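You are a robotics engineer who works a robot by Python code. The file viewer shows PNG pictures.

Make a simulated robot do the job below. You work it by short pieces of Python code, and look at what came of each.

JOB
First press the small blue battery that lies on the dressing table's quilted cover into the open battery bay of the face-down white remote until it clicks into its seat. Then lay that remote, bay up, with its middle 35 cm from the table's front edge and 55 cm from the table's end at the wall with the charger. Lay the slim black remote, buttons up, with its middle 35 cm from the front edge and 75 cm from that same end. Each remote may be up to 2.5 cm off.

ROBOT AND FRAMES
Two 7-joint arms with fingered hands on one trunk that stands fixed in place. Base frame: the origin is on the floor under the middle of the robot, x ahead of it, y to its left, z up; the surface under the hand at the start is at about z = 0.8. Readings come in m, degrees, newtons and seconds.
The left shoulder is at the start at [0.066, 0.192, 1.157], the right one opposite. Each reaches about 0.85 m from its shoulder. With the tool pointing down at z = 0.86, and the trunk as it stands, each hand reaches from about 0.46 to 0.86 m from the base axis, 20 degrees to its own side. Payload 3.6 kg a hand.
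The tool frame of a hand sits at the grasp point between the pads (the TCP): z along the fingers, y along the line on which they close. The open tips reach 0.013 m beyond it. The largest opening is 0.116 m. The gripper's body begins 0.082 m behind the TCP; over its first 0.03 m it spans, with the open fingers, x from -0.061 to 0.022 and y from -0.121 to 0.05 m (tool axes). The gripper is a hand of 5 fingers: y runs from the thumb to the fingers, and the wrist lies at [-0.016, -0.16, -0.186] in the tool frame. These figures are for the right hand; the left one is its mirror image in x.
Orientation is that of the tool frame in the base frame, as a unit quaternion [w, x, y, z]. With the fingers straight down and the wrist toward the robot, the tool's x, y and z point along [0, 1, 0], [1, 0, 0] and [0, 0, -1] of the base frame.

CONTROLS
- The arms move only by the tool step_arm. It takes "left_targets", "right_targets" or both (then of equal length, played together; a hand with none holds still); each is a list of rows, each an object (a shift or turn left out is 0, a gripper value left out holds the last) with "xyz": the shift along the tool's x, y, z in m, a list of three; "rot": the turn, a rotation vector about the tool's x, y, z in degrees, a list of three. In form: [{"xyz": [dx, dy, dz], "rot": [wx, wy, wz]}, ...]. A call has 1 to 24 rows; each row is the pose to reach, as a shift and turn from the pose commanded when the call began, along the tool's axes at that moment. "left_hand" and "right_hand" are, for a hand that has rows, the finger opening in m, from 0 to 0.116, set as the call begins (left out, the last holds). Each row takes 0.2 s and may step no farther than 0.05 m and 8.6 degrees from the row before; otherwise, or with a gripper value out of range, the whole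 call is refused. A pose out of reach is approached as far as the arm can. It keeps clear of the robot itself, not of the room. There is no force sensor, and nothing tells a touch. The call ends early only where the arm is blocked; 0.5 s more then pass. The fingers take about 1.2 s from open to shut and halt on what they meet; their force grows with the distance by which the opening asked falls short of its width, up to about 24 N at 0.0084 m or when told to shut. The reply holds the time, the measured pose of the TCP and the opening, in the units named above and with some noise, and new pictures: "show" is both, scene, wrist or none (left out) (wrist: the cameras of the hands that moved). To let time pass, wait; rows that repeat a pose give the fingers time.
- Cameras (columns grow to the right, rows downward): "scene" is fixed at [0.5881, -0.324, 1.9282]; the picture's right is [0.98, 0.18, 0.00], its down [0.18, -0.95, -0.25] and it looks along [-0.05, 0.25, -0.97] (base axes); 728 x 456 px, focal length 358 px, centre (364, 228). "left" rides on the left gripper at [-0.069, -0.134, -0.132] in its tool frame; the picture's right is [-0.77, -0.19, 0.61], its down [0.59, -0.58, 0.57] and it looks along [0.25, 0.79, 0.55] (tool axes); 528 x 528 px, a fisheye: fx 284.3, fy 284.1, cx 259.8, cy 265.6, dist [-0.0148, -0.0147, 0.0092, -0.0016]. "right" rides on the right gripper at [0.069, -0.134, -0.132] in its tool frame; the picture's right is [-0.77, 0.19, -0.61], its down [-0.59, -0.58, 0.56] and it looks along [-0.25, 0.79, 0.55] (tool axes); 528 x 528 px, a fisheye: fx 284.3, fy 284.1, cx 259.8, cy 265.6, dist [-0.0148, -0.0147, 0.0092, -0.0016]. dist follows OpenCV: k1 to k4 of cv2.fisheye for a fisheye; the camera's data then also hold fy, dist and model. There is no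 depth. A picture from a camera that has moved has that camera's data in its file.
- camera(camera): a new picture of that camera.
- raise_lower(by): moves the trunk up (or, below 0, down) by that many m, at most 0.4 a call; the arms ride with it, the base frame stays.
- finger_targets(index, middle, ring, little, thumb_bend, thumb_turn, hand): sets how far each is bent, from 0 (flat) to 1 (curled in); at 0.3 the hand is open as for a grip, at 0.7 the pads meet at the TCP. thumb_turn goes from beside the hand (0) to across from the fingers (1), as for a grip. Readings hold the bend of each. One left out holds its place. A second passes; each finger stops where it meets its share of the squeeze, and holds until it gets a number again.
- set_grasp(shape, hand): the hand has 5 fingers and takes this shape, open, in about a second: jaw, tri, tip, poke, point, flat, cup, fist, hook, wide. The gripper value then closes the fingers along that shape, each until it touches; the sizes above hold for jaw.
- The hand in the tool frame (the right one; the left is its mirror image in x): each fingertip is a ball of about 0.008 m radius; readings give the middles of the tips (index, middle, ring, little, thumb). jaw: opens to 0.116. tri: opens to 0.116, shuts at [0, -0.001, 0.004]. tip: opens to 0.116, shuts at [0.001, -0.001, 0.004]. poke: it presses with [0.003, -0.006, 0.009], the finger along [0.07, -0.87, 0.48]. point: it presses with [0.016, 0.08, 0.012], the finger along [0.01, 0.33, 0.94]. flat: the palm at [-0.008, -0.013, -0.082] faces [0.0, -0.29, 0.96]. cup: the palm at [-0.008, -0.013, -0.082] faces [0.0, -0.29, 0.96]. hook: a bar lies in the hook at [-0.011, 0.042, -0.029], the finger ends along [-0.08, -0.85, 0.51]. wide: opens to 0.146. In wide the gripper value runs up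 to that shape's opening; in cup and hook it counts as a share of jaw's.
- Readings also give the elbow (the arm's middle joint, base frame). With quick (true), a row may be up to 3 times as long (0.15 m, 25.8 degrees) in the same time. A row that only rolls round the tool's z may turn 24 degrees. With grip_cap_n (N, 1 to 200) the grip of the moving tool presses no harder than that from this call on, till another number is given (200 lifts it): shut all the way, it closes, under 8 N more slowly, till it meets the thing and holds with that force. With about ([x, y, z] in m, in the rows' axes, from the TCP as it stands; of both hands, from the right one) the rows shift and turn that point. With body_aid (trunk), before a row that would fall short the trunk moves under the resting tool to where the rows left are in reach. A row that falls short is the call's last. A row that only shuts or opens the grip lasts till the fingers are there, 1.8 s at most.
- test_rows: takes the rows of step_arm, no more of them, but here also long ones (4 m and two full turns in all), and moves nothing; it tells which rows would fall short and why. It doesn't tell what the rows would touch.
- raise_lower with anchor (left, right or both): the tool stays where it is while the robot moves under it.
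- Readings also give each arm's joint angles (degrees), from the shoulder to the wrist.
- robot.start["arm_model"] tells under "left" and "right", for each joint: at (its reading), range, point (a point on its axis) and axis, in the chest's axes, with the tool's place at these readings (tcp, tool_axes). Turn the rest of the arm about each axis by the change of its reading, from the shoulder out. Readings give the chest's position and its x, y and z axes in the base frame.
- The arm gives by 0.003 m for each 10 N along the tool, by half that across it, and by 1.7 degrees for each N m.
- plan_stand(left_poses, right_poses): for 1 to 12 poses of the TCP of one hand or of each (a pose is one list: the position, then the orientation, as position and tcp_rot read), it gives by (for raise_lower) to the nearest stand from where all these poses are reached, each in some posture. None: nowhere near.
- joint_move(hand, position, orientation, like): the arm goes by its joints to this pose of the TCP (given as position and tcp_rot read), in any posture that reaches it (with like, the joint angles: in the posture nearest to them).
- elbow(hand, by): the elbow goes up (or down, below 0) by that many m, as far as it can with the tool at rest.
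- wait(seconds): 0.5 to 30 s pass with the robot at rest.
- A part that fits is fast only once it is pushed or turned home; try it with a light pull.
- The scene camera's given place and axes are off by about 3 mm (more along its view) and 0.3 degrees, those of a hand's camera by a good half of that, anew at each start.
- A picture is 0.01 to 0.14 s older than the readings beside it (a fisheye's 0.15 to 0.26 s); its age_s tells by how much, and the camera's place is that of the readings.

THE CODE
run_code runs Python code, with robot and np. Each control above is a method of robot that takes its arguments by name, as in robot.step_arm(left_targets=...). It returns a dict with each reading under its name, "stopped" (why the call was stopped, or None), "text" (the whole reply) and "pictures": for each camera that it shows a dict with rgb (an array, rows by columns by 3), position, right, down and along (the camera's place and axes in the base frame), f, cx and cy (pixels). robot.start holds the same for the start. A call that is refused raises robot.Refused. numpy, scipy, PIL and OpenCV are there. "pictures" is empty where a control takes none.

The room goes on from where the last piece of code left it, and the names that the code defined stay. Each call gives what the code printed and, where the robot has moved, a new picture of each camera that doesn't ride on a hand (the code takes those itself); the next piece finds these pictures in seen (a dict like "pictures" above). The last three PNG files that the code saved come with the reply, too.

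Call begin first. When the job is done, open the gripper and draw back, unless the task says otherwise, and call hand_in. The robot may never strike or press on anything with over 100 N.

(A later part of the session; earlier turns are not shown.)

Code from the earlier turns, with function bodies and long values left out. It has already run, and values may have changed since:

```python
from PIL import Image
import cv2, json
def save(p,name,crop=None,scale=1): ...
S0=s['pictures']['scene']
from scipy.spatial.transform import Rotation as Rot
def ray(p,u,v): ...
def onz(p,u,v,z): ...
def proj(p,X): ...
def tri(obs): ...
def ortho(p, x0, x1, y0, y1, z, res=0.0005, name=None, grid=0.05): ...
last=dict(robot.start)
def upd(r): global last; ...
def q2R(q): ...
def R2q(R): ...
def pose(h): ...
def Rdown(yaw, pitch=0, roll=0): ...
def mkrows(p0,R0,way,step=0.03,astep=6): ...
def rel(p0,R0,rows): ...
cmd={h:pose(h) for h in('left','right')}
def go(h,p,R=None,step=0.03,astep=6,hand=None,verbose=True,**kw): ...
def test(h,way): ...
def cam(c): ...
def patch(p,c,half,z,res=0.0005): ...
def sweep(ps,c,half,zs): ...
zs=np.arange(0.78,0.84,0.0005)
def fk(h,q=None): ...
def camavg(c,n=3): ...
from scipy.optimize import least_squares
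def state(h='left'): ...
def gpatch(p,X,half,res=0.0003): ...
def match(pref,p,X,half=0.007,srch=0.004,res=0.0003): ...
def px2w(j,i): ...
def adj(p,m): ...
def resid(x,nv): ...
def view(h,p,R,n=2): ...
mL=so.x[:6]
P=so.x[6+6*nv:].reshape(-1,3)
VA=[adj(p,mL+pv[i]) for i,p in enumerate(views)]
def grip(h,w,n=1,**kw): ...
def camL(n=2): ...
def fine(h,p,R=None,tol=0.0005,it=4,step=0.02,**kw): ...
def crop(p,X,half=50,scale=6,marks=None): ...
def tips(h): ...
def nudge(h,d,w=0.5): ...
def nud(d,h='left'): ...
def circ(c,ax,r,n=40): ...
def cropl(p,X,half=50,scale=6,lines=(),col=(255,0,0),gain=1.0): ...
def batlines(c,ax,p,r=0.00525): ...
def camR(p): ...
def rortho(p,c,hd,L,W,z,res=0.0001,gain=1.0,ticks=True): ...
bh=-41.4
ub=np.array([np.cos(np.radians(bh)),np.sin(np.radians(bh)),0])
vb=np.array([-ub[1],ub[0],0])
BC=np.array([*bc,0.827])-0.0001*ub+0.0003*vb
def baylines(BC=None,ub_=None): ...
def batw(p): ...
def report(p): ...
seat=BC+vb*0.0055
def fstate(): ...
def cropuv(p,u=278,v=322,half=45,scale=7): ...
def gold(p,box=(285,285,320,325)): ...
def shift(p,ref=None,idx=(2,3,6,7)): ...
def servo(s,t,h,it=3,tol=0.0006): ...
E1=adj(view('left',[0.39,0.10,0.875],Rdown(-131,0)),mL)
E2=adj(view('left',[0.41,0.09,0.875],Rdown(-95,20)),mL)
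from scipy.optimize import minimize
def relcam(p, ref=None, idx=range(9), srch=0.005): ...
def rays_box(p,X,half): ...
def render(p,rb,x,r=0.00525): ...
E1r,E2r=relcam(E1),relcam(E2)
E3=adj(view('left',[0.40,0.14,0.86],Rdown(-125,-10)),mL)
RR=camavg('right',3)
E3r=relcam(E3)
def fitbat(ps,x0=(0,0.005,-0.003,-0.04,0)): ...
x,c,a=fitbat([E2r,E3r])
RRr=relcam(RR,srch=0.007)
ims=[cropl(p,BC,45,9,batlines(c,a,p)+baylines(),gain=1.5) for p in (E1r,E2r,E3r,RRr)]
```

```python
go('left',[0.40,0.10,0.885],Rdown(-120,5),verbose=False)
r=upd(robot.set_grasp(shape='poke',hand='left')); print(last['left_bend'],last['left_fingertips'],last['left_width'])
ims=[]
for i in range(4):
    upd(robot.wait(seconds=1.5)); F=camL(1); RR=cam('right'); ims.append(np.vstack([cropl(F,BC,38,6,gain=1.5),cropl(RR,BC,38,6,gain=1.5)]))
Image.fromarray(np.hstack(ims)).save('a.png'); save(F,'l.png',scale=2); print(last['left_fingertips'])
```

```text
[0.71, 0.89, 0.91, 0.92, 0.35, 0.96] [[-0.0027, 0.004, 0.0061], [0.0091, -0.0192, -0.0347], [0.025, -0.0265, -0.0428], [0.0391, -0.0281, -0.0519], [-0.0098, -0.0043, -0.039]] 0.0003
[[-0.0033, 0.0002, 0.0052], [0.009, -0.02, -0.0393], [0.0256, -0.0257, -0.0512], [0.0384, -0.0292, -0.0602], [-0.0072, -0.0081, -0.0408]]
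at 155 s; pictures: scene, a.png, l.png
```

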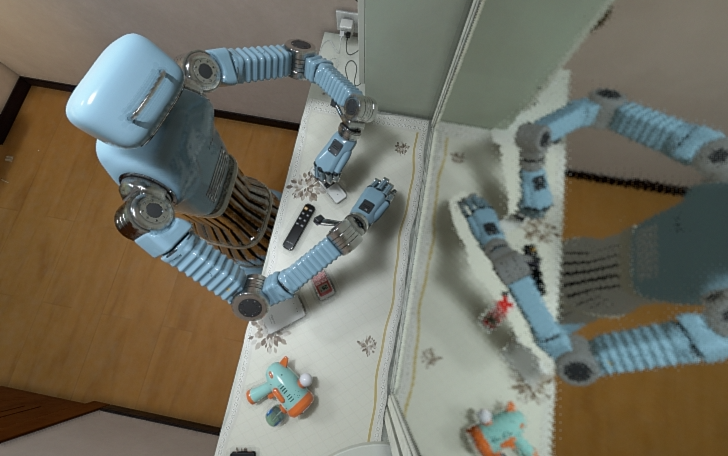

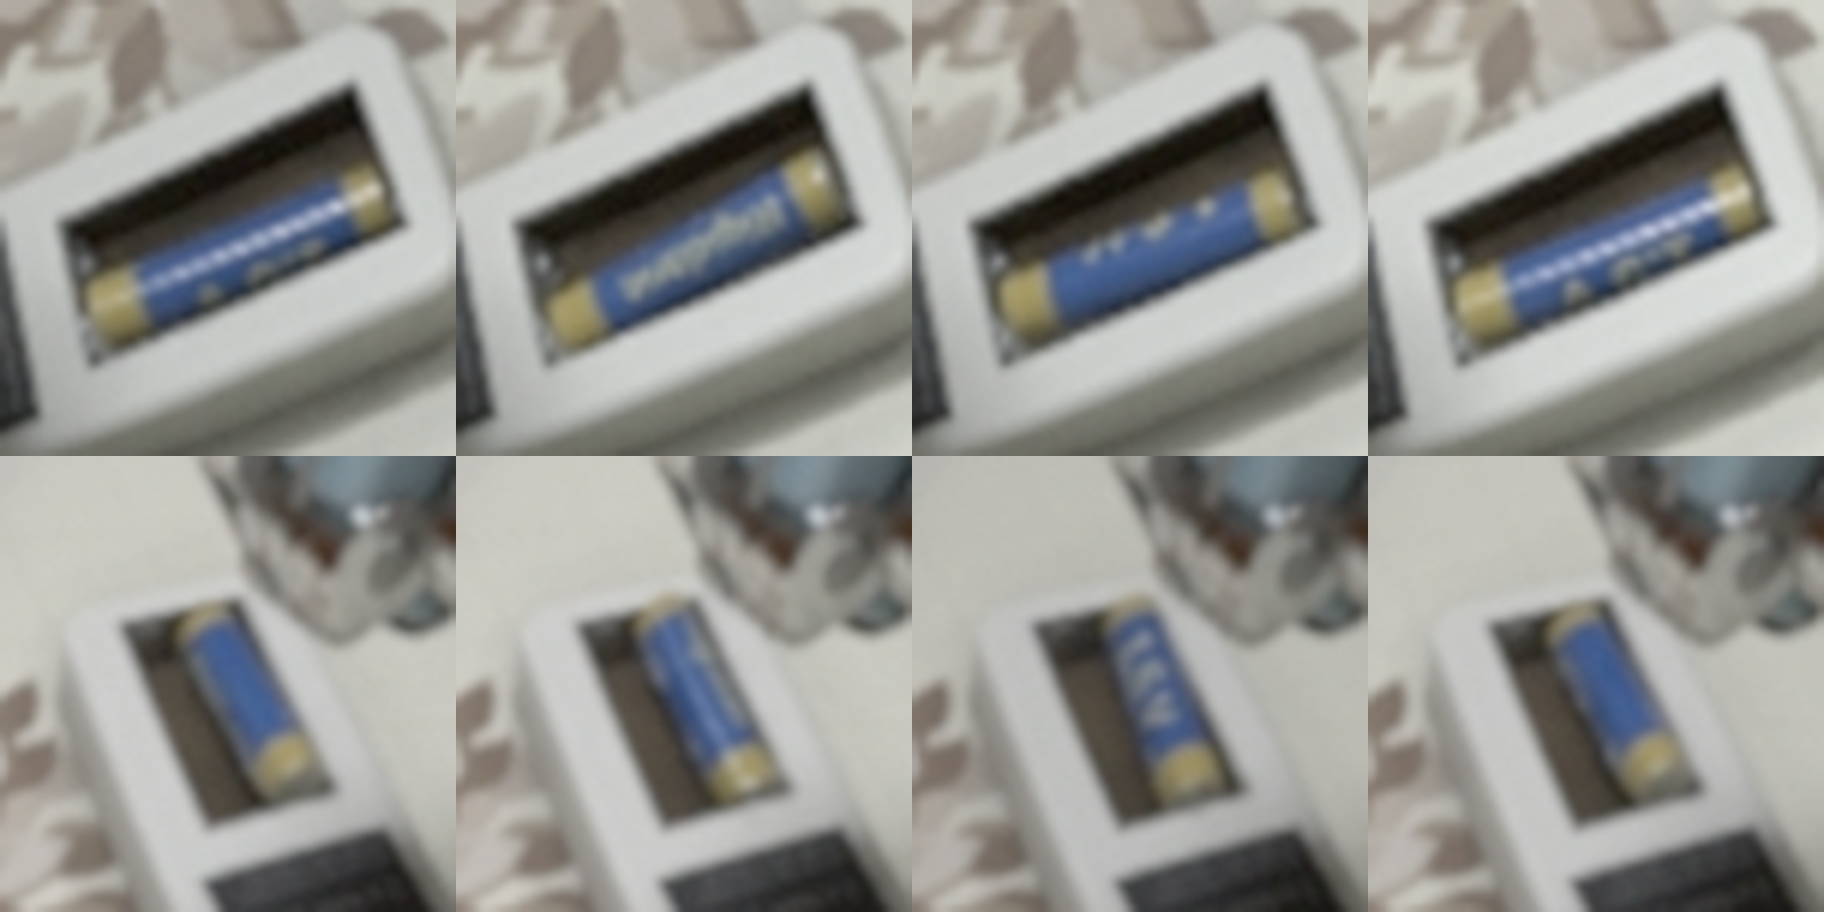

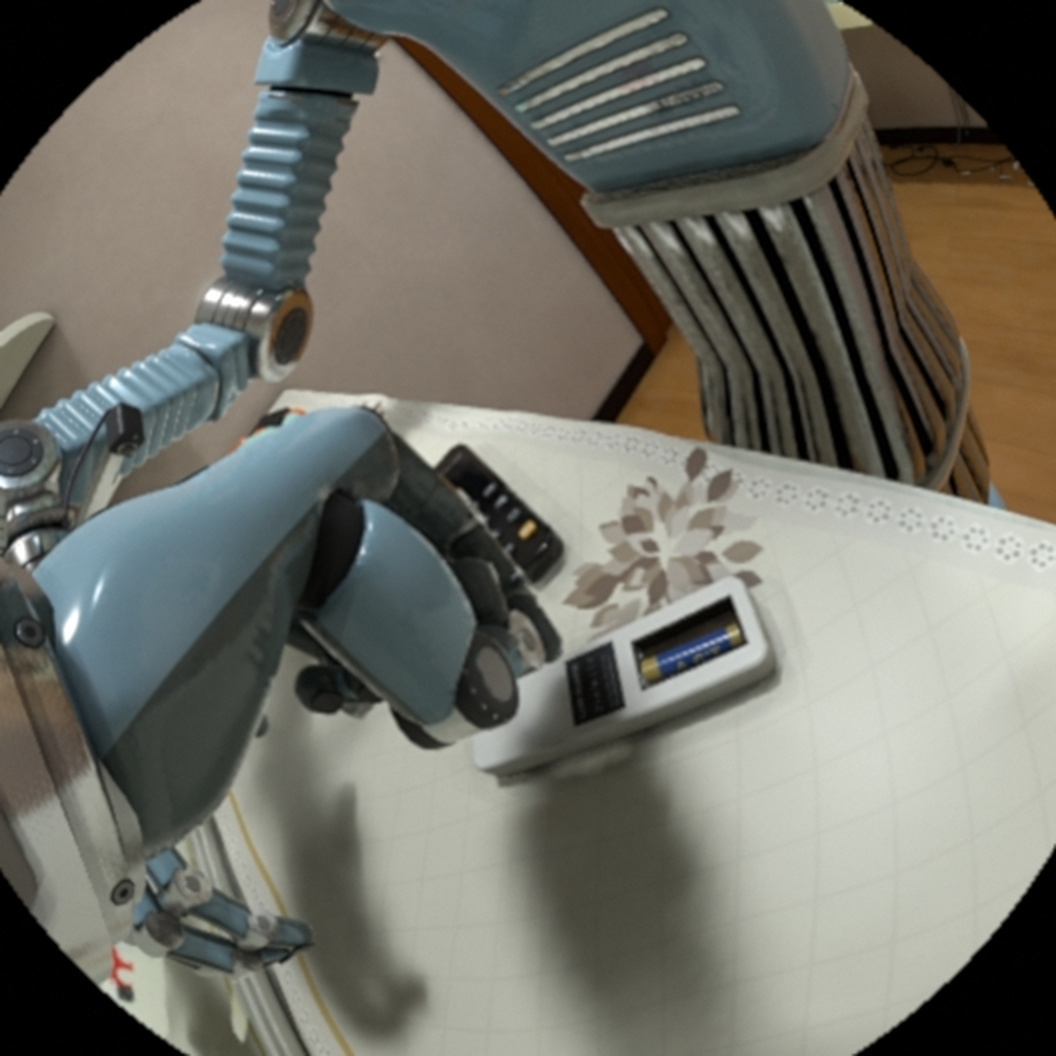

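```python
Fr=relcam(F); print(Fr['position']-F['position'])
BCn=BC-ub*0.0-vb*0.0011
Rp=Rdown(bh-90)
tipT=np.array([-0.0033-0.001,0.0002,0.0])
aim=BCn+vb*0.0055
pp=aim-Rp@tipT; pp[2]=0.848
go('left',pp,Rp,step=0.01); upd(robot.wait(seconds=0.6))
C=camL(); RR=camavg('right',2); RRr=relcam(RR,srch=0.007)
tp=tips('left')[0]; print('tip s,t',(tp-BCn)@ub,(tp-BCn)@vb,tp[2], shift(C)*1000)
Image.fromarray(np.hstack([cropl(C,BC,50,8,[[aim,aim+[0,0,0.02]]],gain=1.5),cropl(RRr,BC,40,10,[[seat,seat+[0,0,0.02]]],gain=1.7)])).save('a.png')
```

```text
[ 0.0009  0.0003 -0.0009]
left at [0.3683 0.1204 0.8467] err [-0.0028 -0.0004 -0.0013] ang [-0.07  0.15  0.18] w 0.0003 elbow [0.248, 0.3875, 0.9967] q [40.6, 48.4, -31.3, 97.8, 107.8, -98.6, -83.8]
tip s,t -0.0007606269156021372 0.0033980992042204716 0.8416043903912193 [[ 0.7238 -1.8888]
 [ 0.73   -1.4063]
 [ 0.9419 -0.8222]]
at 160 s; pictures: scene, a.png
```

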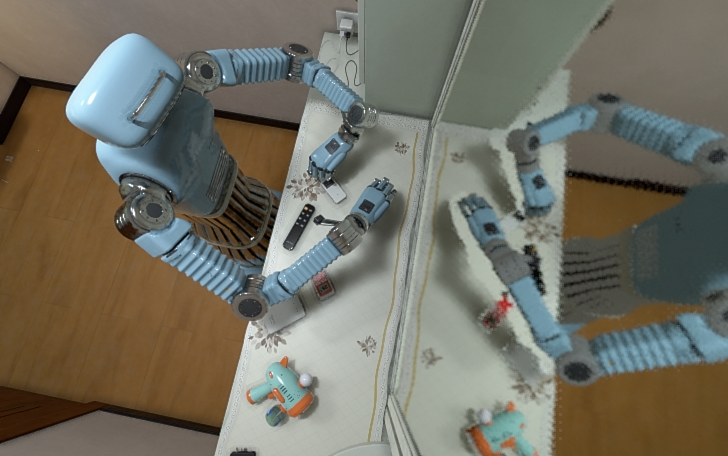

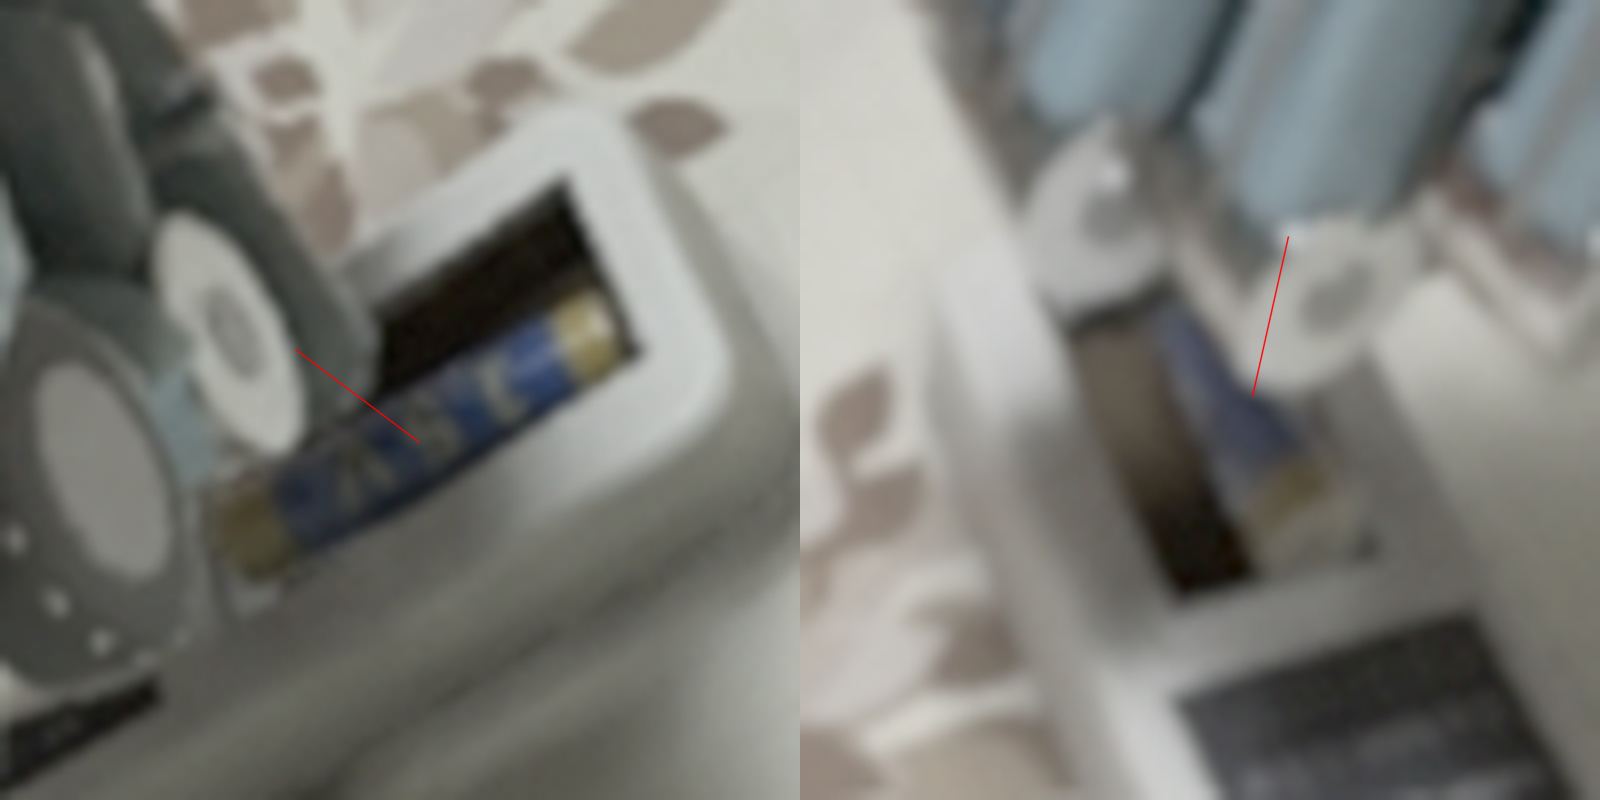

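```python
ims=[]
p=nud(vb*0.0012+[0,0,-0.004])
for i in range(5):
    p=nud([0,0,-0.002]); print('   tip',last['left_fingertips'][0]); ims.append(cropl(adj(p,mL),BC,45,6,gain=1.6))
ims.append(cropl(cam('right'),BC,45,6,gain=1.6))
Image.fromarray(np.vstack([np.hstack(ims[:3]),np.hstack(ims[3:])])).save('a.png')
```

```text
cmd [0.3719 0.1217 0.844 ] meas-cmd [-0.0007  0.001   0.0005] cam-cmd [-0.0008  0.0006  0.0011] along [-0.3386 -0.7624 -0.5515] tipz [ 0.0052 -0.0393 -0.0408] [0.72, 0.92, 0.95, 0.96, 0.35, 1.0] 0.0003
cmd [0.3719 0.1217 0.842 ] meas-cmd [-0.0021 -0.0004  0.0015] cam-cmd [-0.0023  0.0005  0.0021] along [-0.3395 -0.7627 -0.5505] tipz [ 0.0052 -0.0393 -0.0408] [0.72, 0.92, 0.95, 0.96, 0.35, 1.0] 0.0003
   tip [-0.0033, 0.0002, 0.0052]
cmd [0.3719 0.1217 0.84  ] meas-cmd [-0.0022 -0.0013  0.0009] cam-cmd [-0.0019 -0.0002  0.003 ] along [-0.3393 -0.762  -0.5515] tipz [ 0.0052 -0.0393 -0.0408] [0.72, 0.92, 0.95, 0.96, 0.35, 1.0] 0.0003
   tip [-0.0033, 0.0002, 0.0052]
cmd [0.3719 0.1217 0.838 ] meas-cmd [-0.0032 -0.0011  0.0019] cam-cmd [-0.002  -0.0011  0.003 ] along [-0.3383 -0.7627 -0.5513] tipz [ 0.0048 -0.0409 -0.0408] [0.72, 0.92, 0.95, 0.96, 0.35, 1.0] 0.0003
   tip [-0.0026, 0.0003, 0.0048]
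cmd [0.3719 0.1217 0.836 ] meas-cmd [-0.002   0.      0.0026] cam-cmd [-0.0004 -0.0001  0.0031] along [-0.3402 -0.7611 -0.5523] tipz [ 0.0048 -0.0409 -0.0408] [0.72, 0.92, 0.95, 0.96, 0.35, 1.0] 0.0003
   tip [-0.0026, 0.0003, 0.0048]
cmd [0.3719 0.1217 0.834 ] meas-cmd [-0.0015 -0.0008  0.0031] cam-cmd [-0.0005 -0.0011  0.0041] along [-0.3394 -0.7624 -0.5509] tipz [ 0.0048 -0.0409 -0.0408] [0.72, 0.92, 0.95, 0.96, 0.35, 1.0] 0.0003
   tip [-0.0026, 0.0003, 0.0048]
at 169 s; pictures: scene, a.png
```

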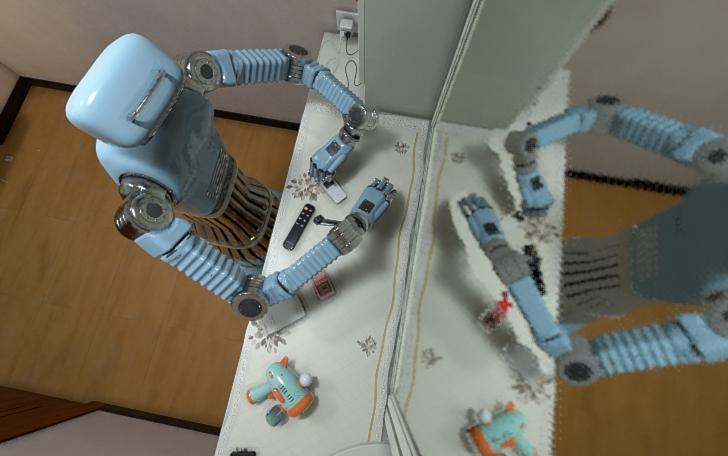

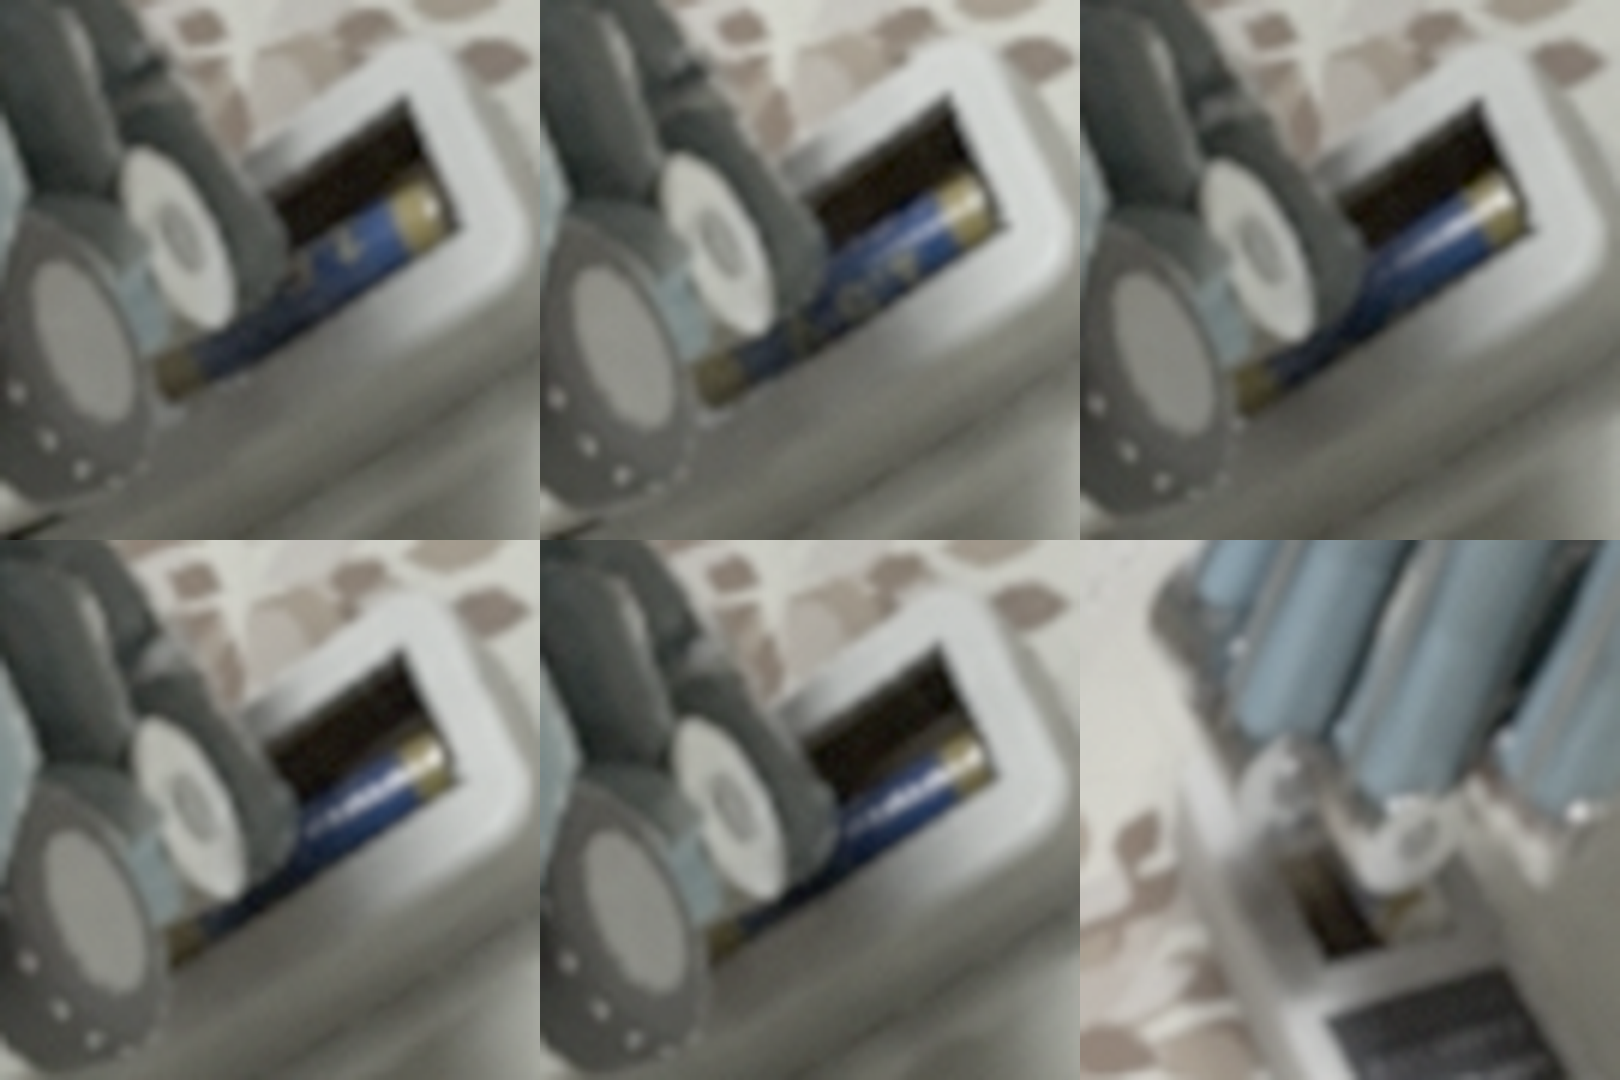

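```python
ims=[]
for i in range(2):
    p=nud([0,0,-0.0015]); print('   tip',last['left_fingertips'][0]); ims.append(cropl(adj(p,mL),BC,45,6,gain=1.6))
go('left',cmd['left'][0]+[0,0,0.02],step=0.004,verbose=False)
go('left',[0.40,0.10,0.885],Rdown(-120,5),verbose=False)
Hs=[]
for i in range(4):
    upd(robot.wait(seconds=1.5)); H=camL(1); Hs.append(H); ims.append(cropl(H,BC,45,6,gain=1.5))
Image.fromarray(np.vstack([np.hstack(ims[:3]),np.hstack(ims[3:])])).save('a.png')
```

```text
cmd [0.3719 0.1217 0.8325] meas-cmd [-0.0018 -0.0007  0.0021] cam-cmd [-0.0009 -0.0002  0.0035] along [-0.3388 -0.7616 -0.5524] tipz [ 0.0048 -0.0409 -0.0408] [0.72, 0.92, 0.95, 0.96, 0.35, 1.0] 0.0003
   tip [-0.0026, 0.0003, 0.0048]
cmd [0.3719 0.1217 0.831 ] meas-cmd [-0.0011 -0.001   0.0034] cam-cmd [-0.002  -0.0011  0.0028] along [-0.338  -0.7628 -0.5513] tipz [ 0.0048 -0.0409 -0.0408] [0.72, 0.92, 0.95, 0.96, 0.35, 1.0] 0.0003
   tip [-0.0026, 0.0003, 0.0048]
at 180 s; pictures: scene, a.png
```

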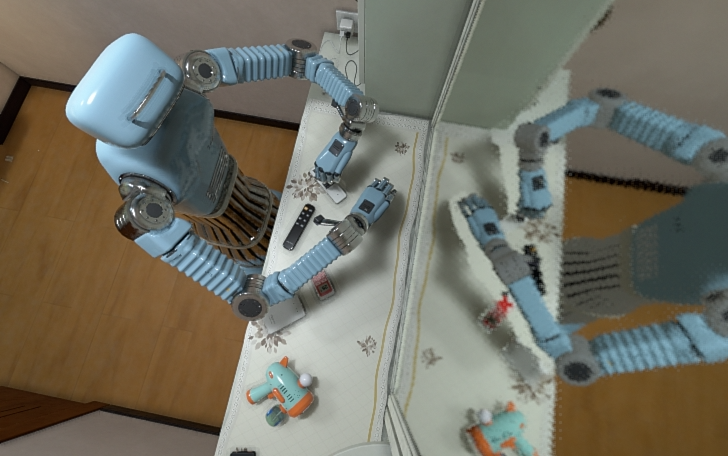

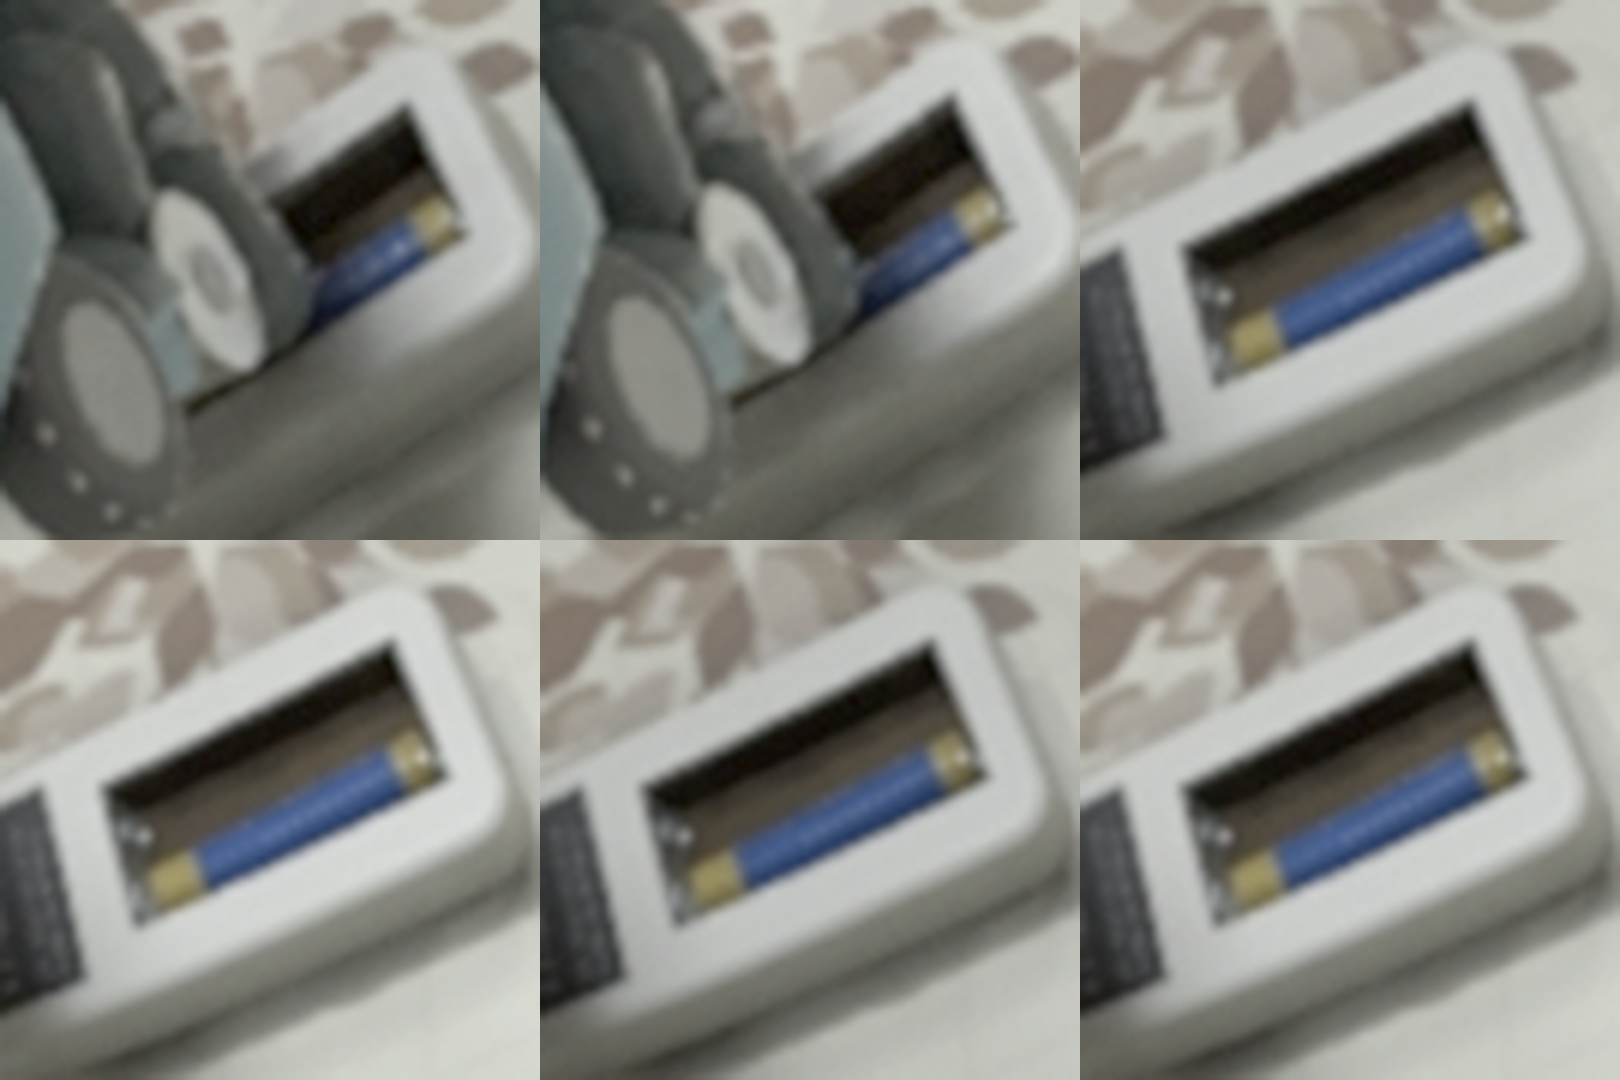

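```python
RR=camavg('right',3); H1=camL(3)
H2=adj(view('left',[0.41,0.09,0.885],Rdown(-95,20)),mL)
H1r,H2r,RRr=relcam(H1),relcam(H2),relcam(RR,srch=0.007)
x,c,a=fitbat([H1r,H2r],x0=(0,0.0058,-0.005,0,0))
ims=[cropl(p,BC,40,8,batlines(c,a,p)+baylines(),gain=1.5) for p in (H1r,H2r,RRr)]
Image.fromarray(np.hstack(ims)).save('a.png')
go('right',[0.55,-0.1,0.97],Rdown(40),astep=5,verbose=False); go('right',[0.55,-0.30,1.0],Rdown(10),astep=5)
```

```text
left [0.4086 0.0892 0.887 ] err [-0.0014 -0.0008  0.002 ] ang [ 0.18  0.19 -0.08] w 0.0003 chest [0.0343, -0.0009, 1.1579]
s,t,h mm [-1.48  5.52 -3.62] yaw,tilt deg [1.4 0.5] loss 43.12784200755138
right at [ 0.5476 -0.2973  0.9969] err [-0.0024  0.0027 -0.0031] ang [0.15 0.18 0.07] w 0.116 elbow [0.1692, -0.4632, 1.0451] q [26.4, 64.5, 3.6, 117.1, 59.1, -76.3, 22.0]
at 185 s; pictures: scene, a.png
```

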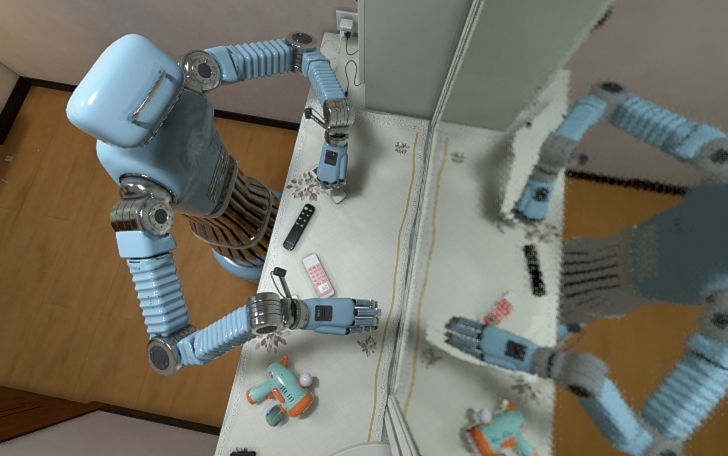

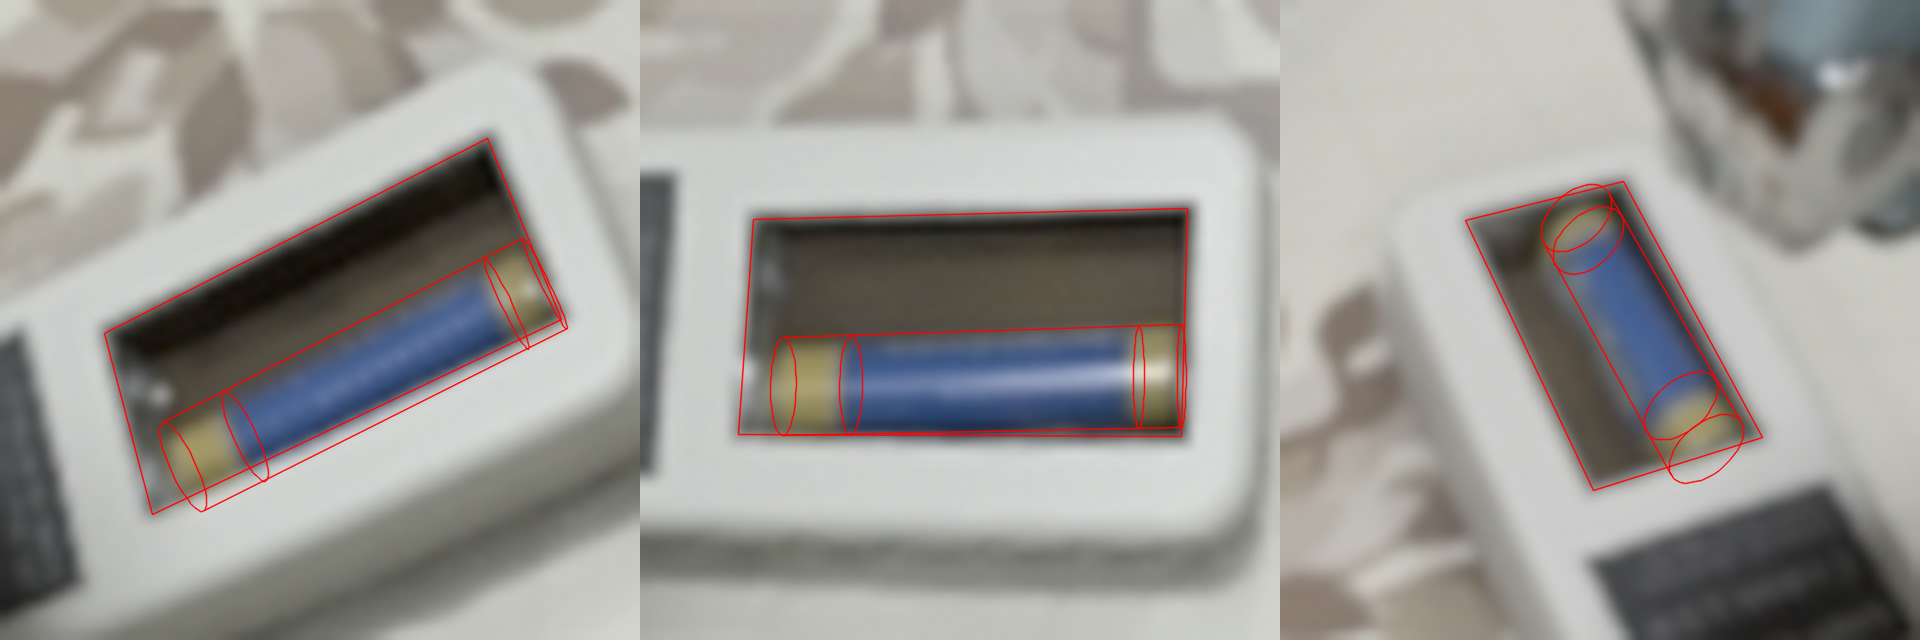

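```python
S=camavg('scene',4)
S0a=S0
ob=[]
for ref,X,hf in [(VA[4],[0.32,0.06,0.8063],0.035),(VA[2],[0.612,0.27,0.8063],0.03),(VA[2],[0.612,-0.39,0.8063],0.04),(VA[4],[0.34,-0.035,0.826],0.025),(VA[0],[0.275,0.2,0.808],0.03)]:
    X=np.array(X); uv,sc=match(ref,S,X,half=hf,srch=0.025,res=0.001)
    if uv is not None: print(X,sc,onz(S,*uv,X[2])-X)
    if sc>0.6: ob.append((X,uv))
so=least_squares(lambda m:np.concatenate([(proj(adj(S,m),X)[0]-uv)/0.6 for X,uv in ob]+[m[:3]/np.array([0.003,0.003,0.006]),m[3:]/0.005]),np.zeros(6),x_scale=0.001)
mS=so.x; print(mS,so.fun); SA=adj(S,mS)
ortho(SA,0.18,0.75,-0.3,0.8,0.803,0.0007,'o.png',0.05)
print('corner',onz(SA,290+277/8-0.5,257/8-0.5,0.802),onz(SA,290+400/8-0.5,272/8-0.5,0.802),onz(SA,290+535/8-0.5,293/8-0.5,0.802))
```

```text
[0.32   0.06   0.8063] 0.9170895 [-0.0056 -0.0041  0.    ]
[0.612  0.27   0.8063] 0.9173327 [-0.006  -0.0073  0.    ]
[ 0.612  -0.39    0.8063] 0.5633376 [-0.0067 -0.008   0.    ]
[ 0.34  -0.035  0.826] 0.96825707 [-0.0059 -0.0041  0.    ]
[0.275 0.2   0.808] 0.96608853 [-0.0058 -0.0045  0.    ]
[ 0.0012 -0.0005 -0.0011  0.0024  0.0047 -0.0015] [-0.0733  0.2045  0.1242 -0.6278  0.1151  0.119   0.1142  0.1631  0.4155 -0.182  -0.1825  0.482   0.9303 -0.2936]
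corner [0.2517 0.695  0.802 ] [0.3107 0.6975 0.802 ] [0.3757 0.6977 0.802 ]
at 185 s; pictures: o.png
```

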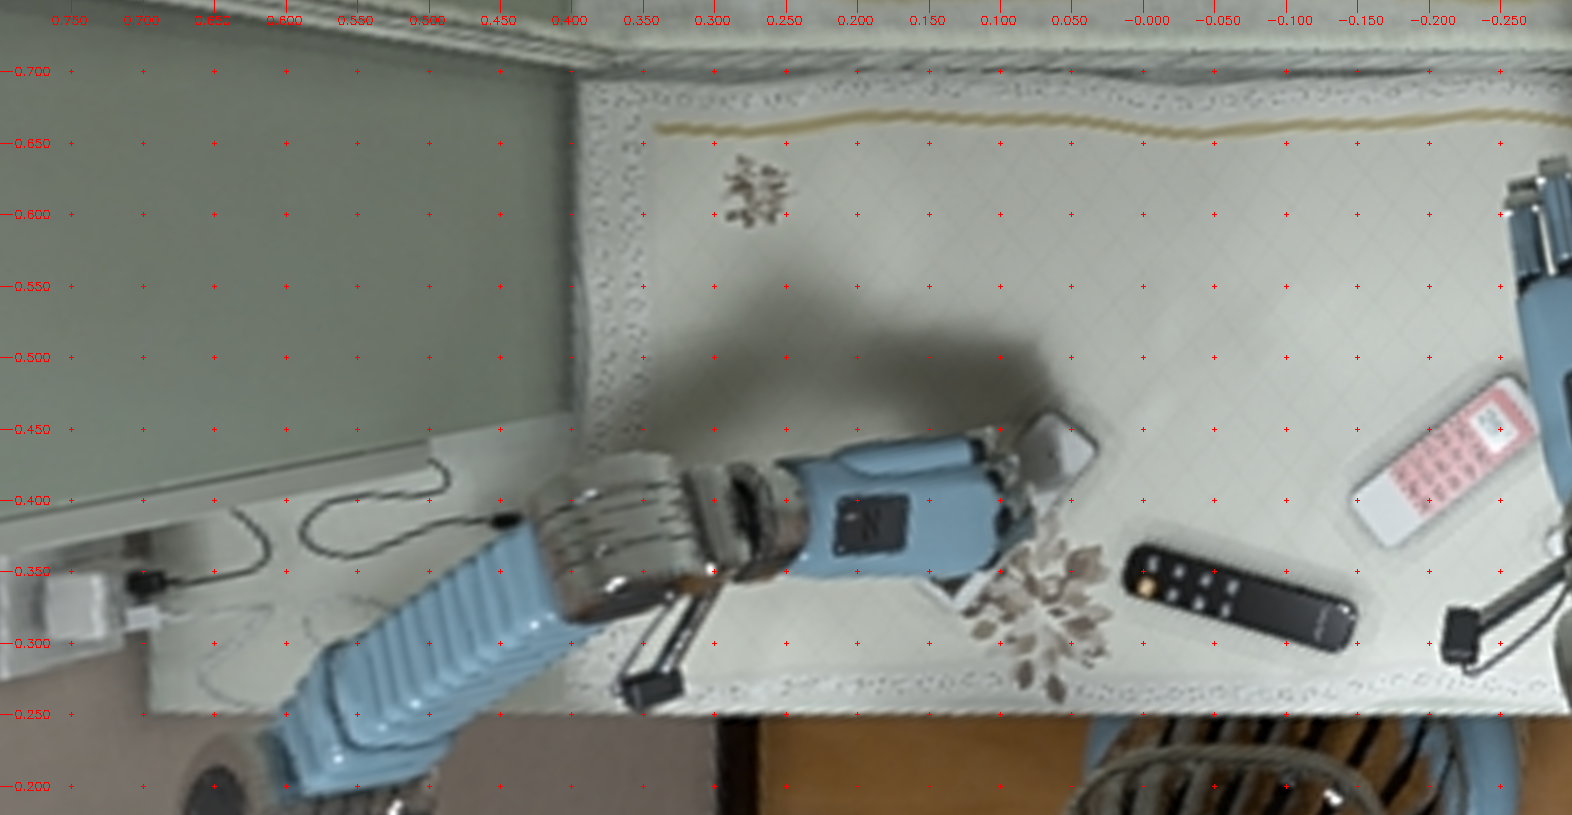

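```python
def rgrid(p,c,hd,L,W,z,res=0.0002,gain=1.3):
    im=rortho(p,c,hd,L,W,z,res,gain,ticks=False)
    for s in np.arange(-0.09,0.091,0.01):
        for t in np.arange(-0.03,0.031,0.01):
            cv2.drawMarker(im,(int(round((s+L)/res)),int(round((W-t)/res))),(255,0,0) if abs(s)>1e-6 and abs(t)>1e-6 else (0,200,0),cv2.MARKER_CROSS,5,1)
    return im
wc=(BC+ub*0.0415)[:2]; kc=np.array([0.329,-0.069]); kh=77
print(wc, sweep([VA[3],VA[4],VA[8],VA[2]],(0.338,-0.035),0.014,zs))
rows=[np.hstack([rgrid(VA[4],wc,bh,0.095,0.033,0.827),rgrid(VA[2],wc,bh,0.095,0.033,0.827)]),
      np.hstack([rgrid(VA[3],kc,kh,0.095,0.033,0.826),rgrid(VA[8],kc,kh,0.095,0.033,0.826)]),
      np.hstack([rgrid(VA[4],kc,kh,0.095,0.033,0.826),rgrid(RR,kc,kh,0.095,0.033,0.826)])]
Image.fromarray(np.vstack(rows)).save('o.png')
test('right',[([0.5,-0.1,0.97],Rdown(45)),([0.396,0.0925,0.9],Rdown(48.6)),([0.396,0.0925,0.82],Rdown(48.6)),([0.396,0.0925,0.86],Rdown(48.6)),([0.6,0.147,0.86],Rdown(60)),([0.6,0.147,0.82],Rdown(60))])
test('right',[([0.5,-0.1,0.97],Rdown(60)),([0.4,-0.07,0.92],Rdown(120)),([0.329,-0.069,0.9],Rdown(167)),([0.329,-0.069,0.82],Rdown(167))])
test('right',[([0.329,-0.069,0.9],Rdown(-13)),([0.329,-0.069,0.82],Rdown(-13))])
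```

```text
[0.396  0.0927] (np.float64(0.8234999999999952), np.float32(0.83589584))
every row is in reach
right fingertips at the last pose, as now bent (base frame): [[0.624, 0.208, 0.814], [0.641, 0.199, 0.814], [0.656, 0.19, 0.819], [0.67, 0.182, 0.839], [0.566, 0.089, 0.815]]
every row is in reach
right fingertips at the last pose, as now bent (base frame): [[0.262, -0.064, 0.815], [0.266, -0.045, 0.815], [0.27, -0.028, 0.82], [0.274, -0.012, 0.84], [0.394, -0.085, 0.816]]
right hand would fall short: row 1, 2 (row 1: joint 4 at its end (1 is at the shoulder); short by 0.204 m and 14.0 degrees; the last pose is in reach with the trunk moved by 0.05 m; with body_aid the robot looks for a place from which the rows are in reach)
right fingertips at the last pose, as now bent (base frame): [[0.395, -0.076, 0.815], [0.39, -0.094, 0.815], [0.386, -0.112, 0.82], [0.383, -0.127, 0.84], [0.263, -0.055, 0.816]]
at 185 s; pictures: scene, o.png
```

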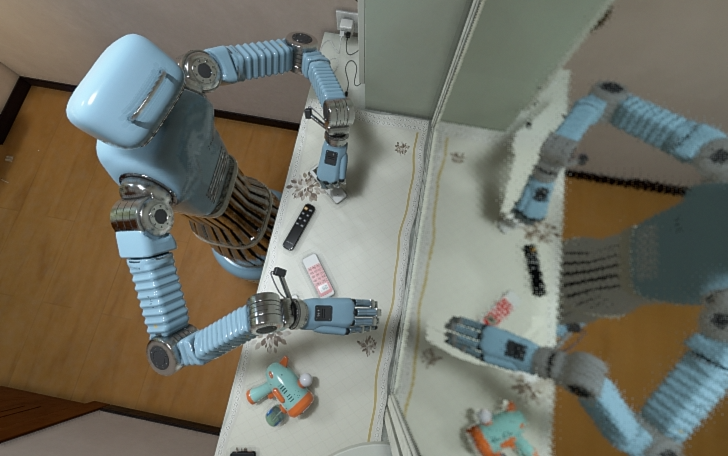

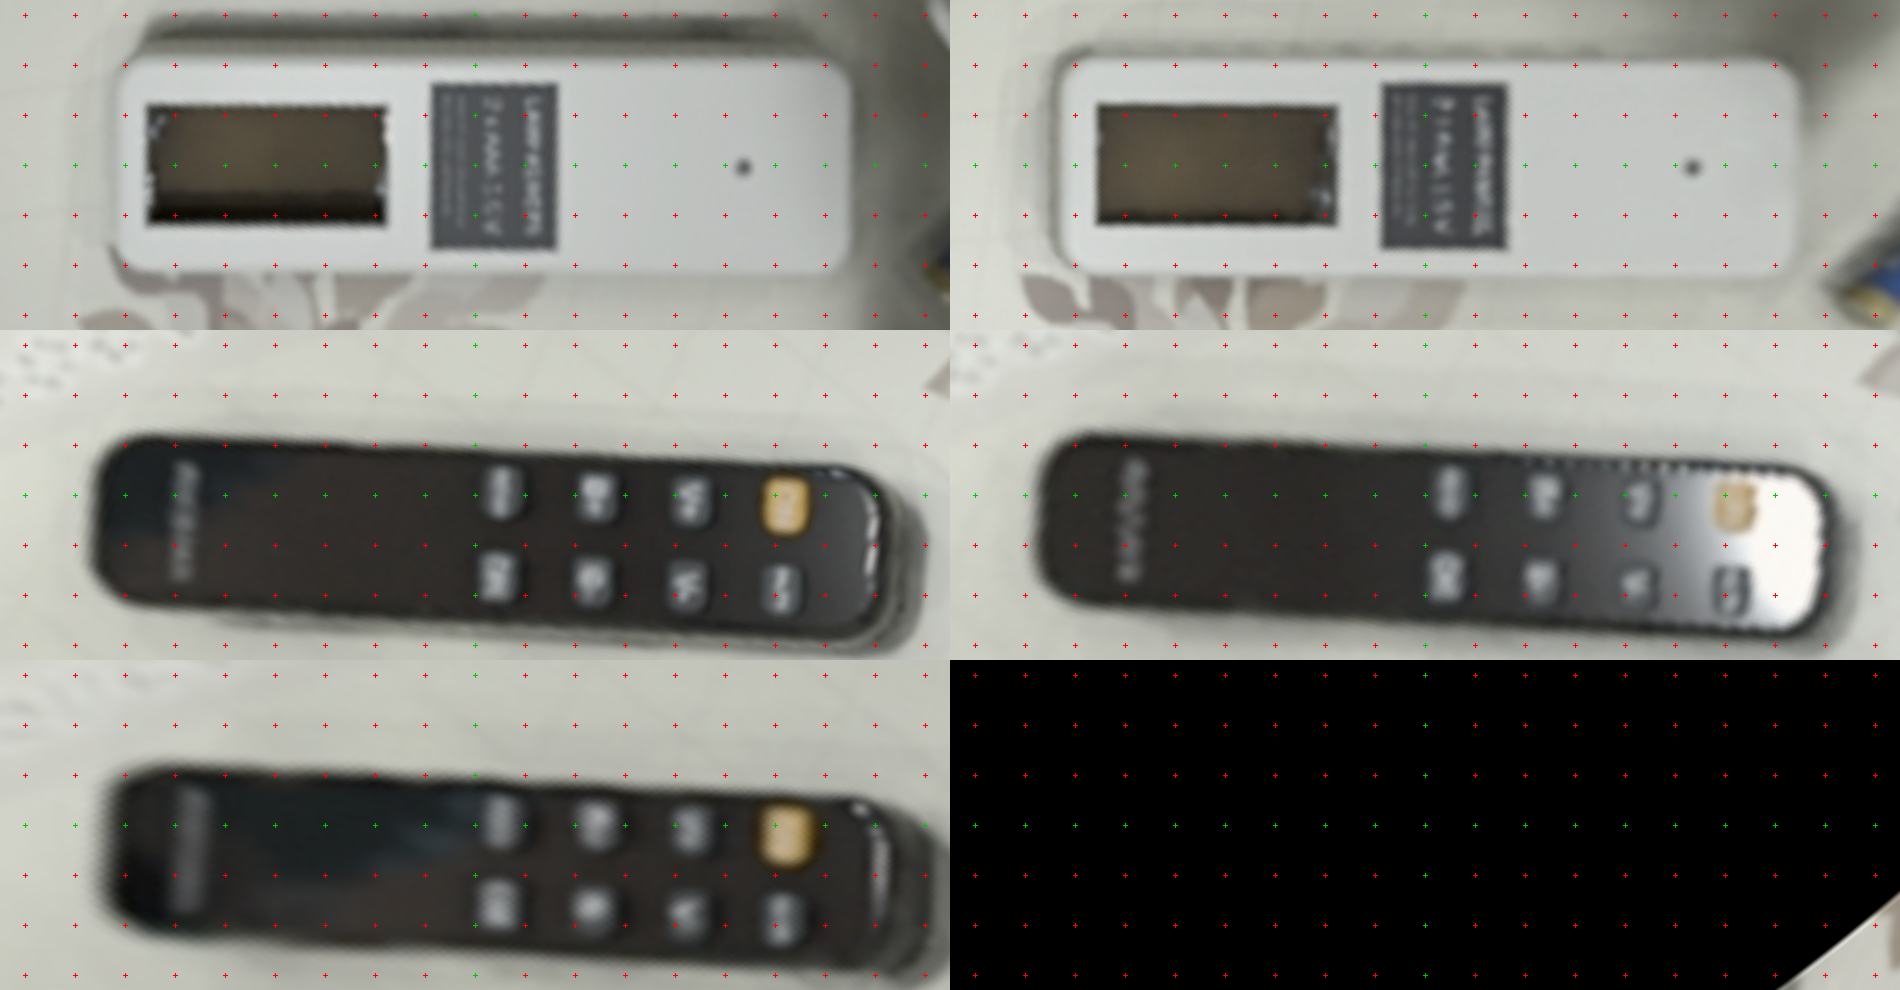

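```python
go('left',[0.45,0.14,0.97],Rdown(-65,5),verbose=False)
go('left',[0.52,0.27,1.05],Rdown(-10),astep=5)
r=upd(robot.set_grasp(shape='tri',hand='right'))
grip('right',0.072)
W0=np.array([0.3968,0.0906])
go('right',[0.48,-0.08,0.96],Rdown(45),astep=5,verbose=False)
go('right',[*W0,0.875],Rdown(48.6),astep=5); upd(robot.wait(seconds=0.6))
Q=camavg('right',2); save(Q,'r.png',scale=2)
Image.fromarray(rgrid(Q,W0,bh,0.095,0.04,0.827)).save('o.png'); print(fk('right')[0][3:])
```

```text
left at [0.5188 0.269  1.0507] err [-0.0012 -0.001   0.0007] ang [-0.29  0.35  0.02] w 0.0003 elbow [0.1661, 0.4863, 1.1213] q [31.6, 78.8, -1.1, 124.2, 67.8, -74.2, 35.3]
right at [0.3967 0.088  0.8755] err [-0.0001 -0.0026  0.0005] ang [-0.3  -0.13  0.18] w 0.0721 elbow [0.2487, -0.2914, 0.9241] q [38.0, 27.0, -46.4, 132.8, 25.5, -80.9, 28.4]
[[ 0.2497 -0.2917  0.9231]
 [ 0.2832 -0.2076  0.9568]
 [ 0.3042 -0.0434  1.0616]
 [ 0.3312 -0.0128  1.0249]
 [ 0.398   0.0872  0.8752]]
at 197 s; pictures: scene, r.png, o.png
```

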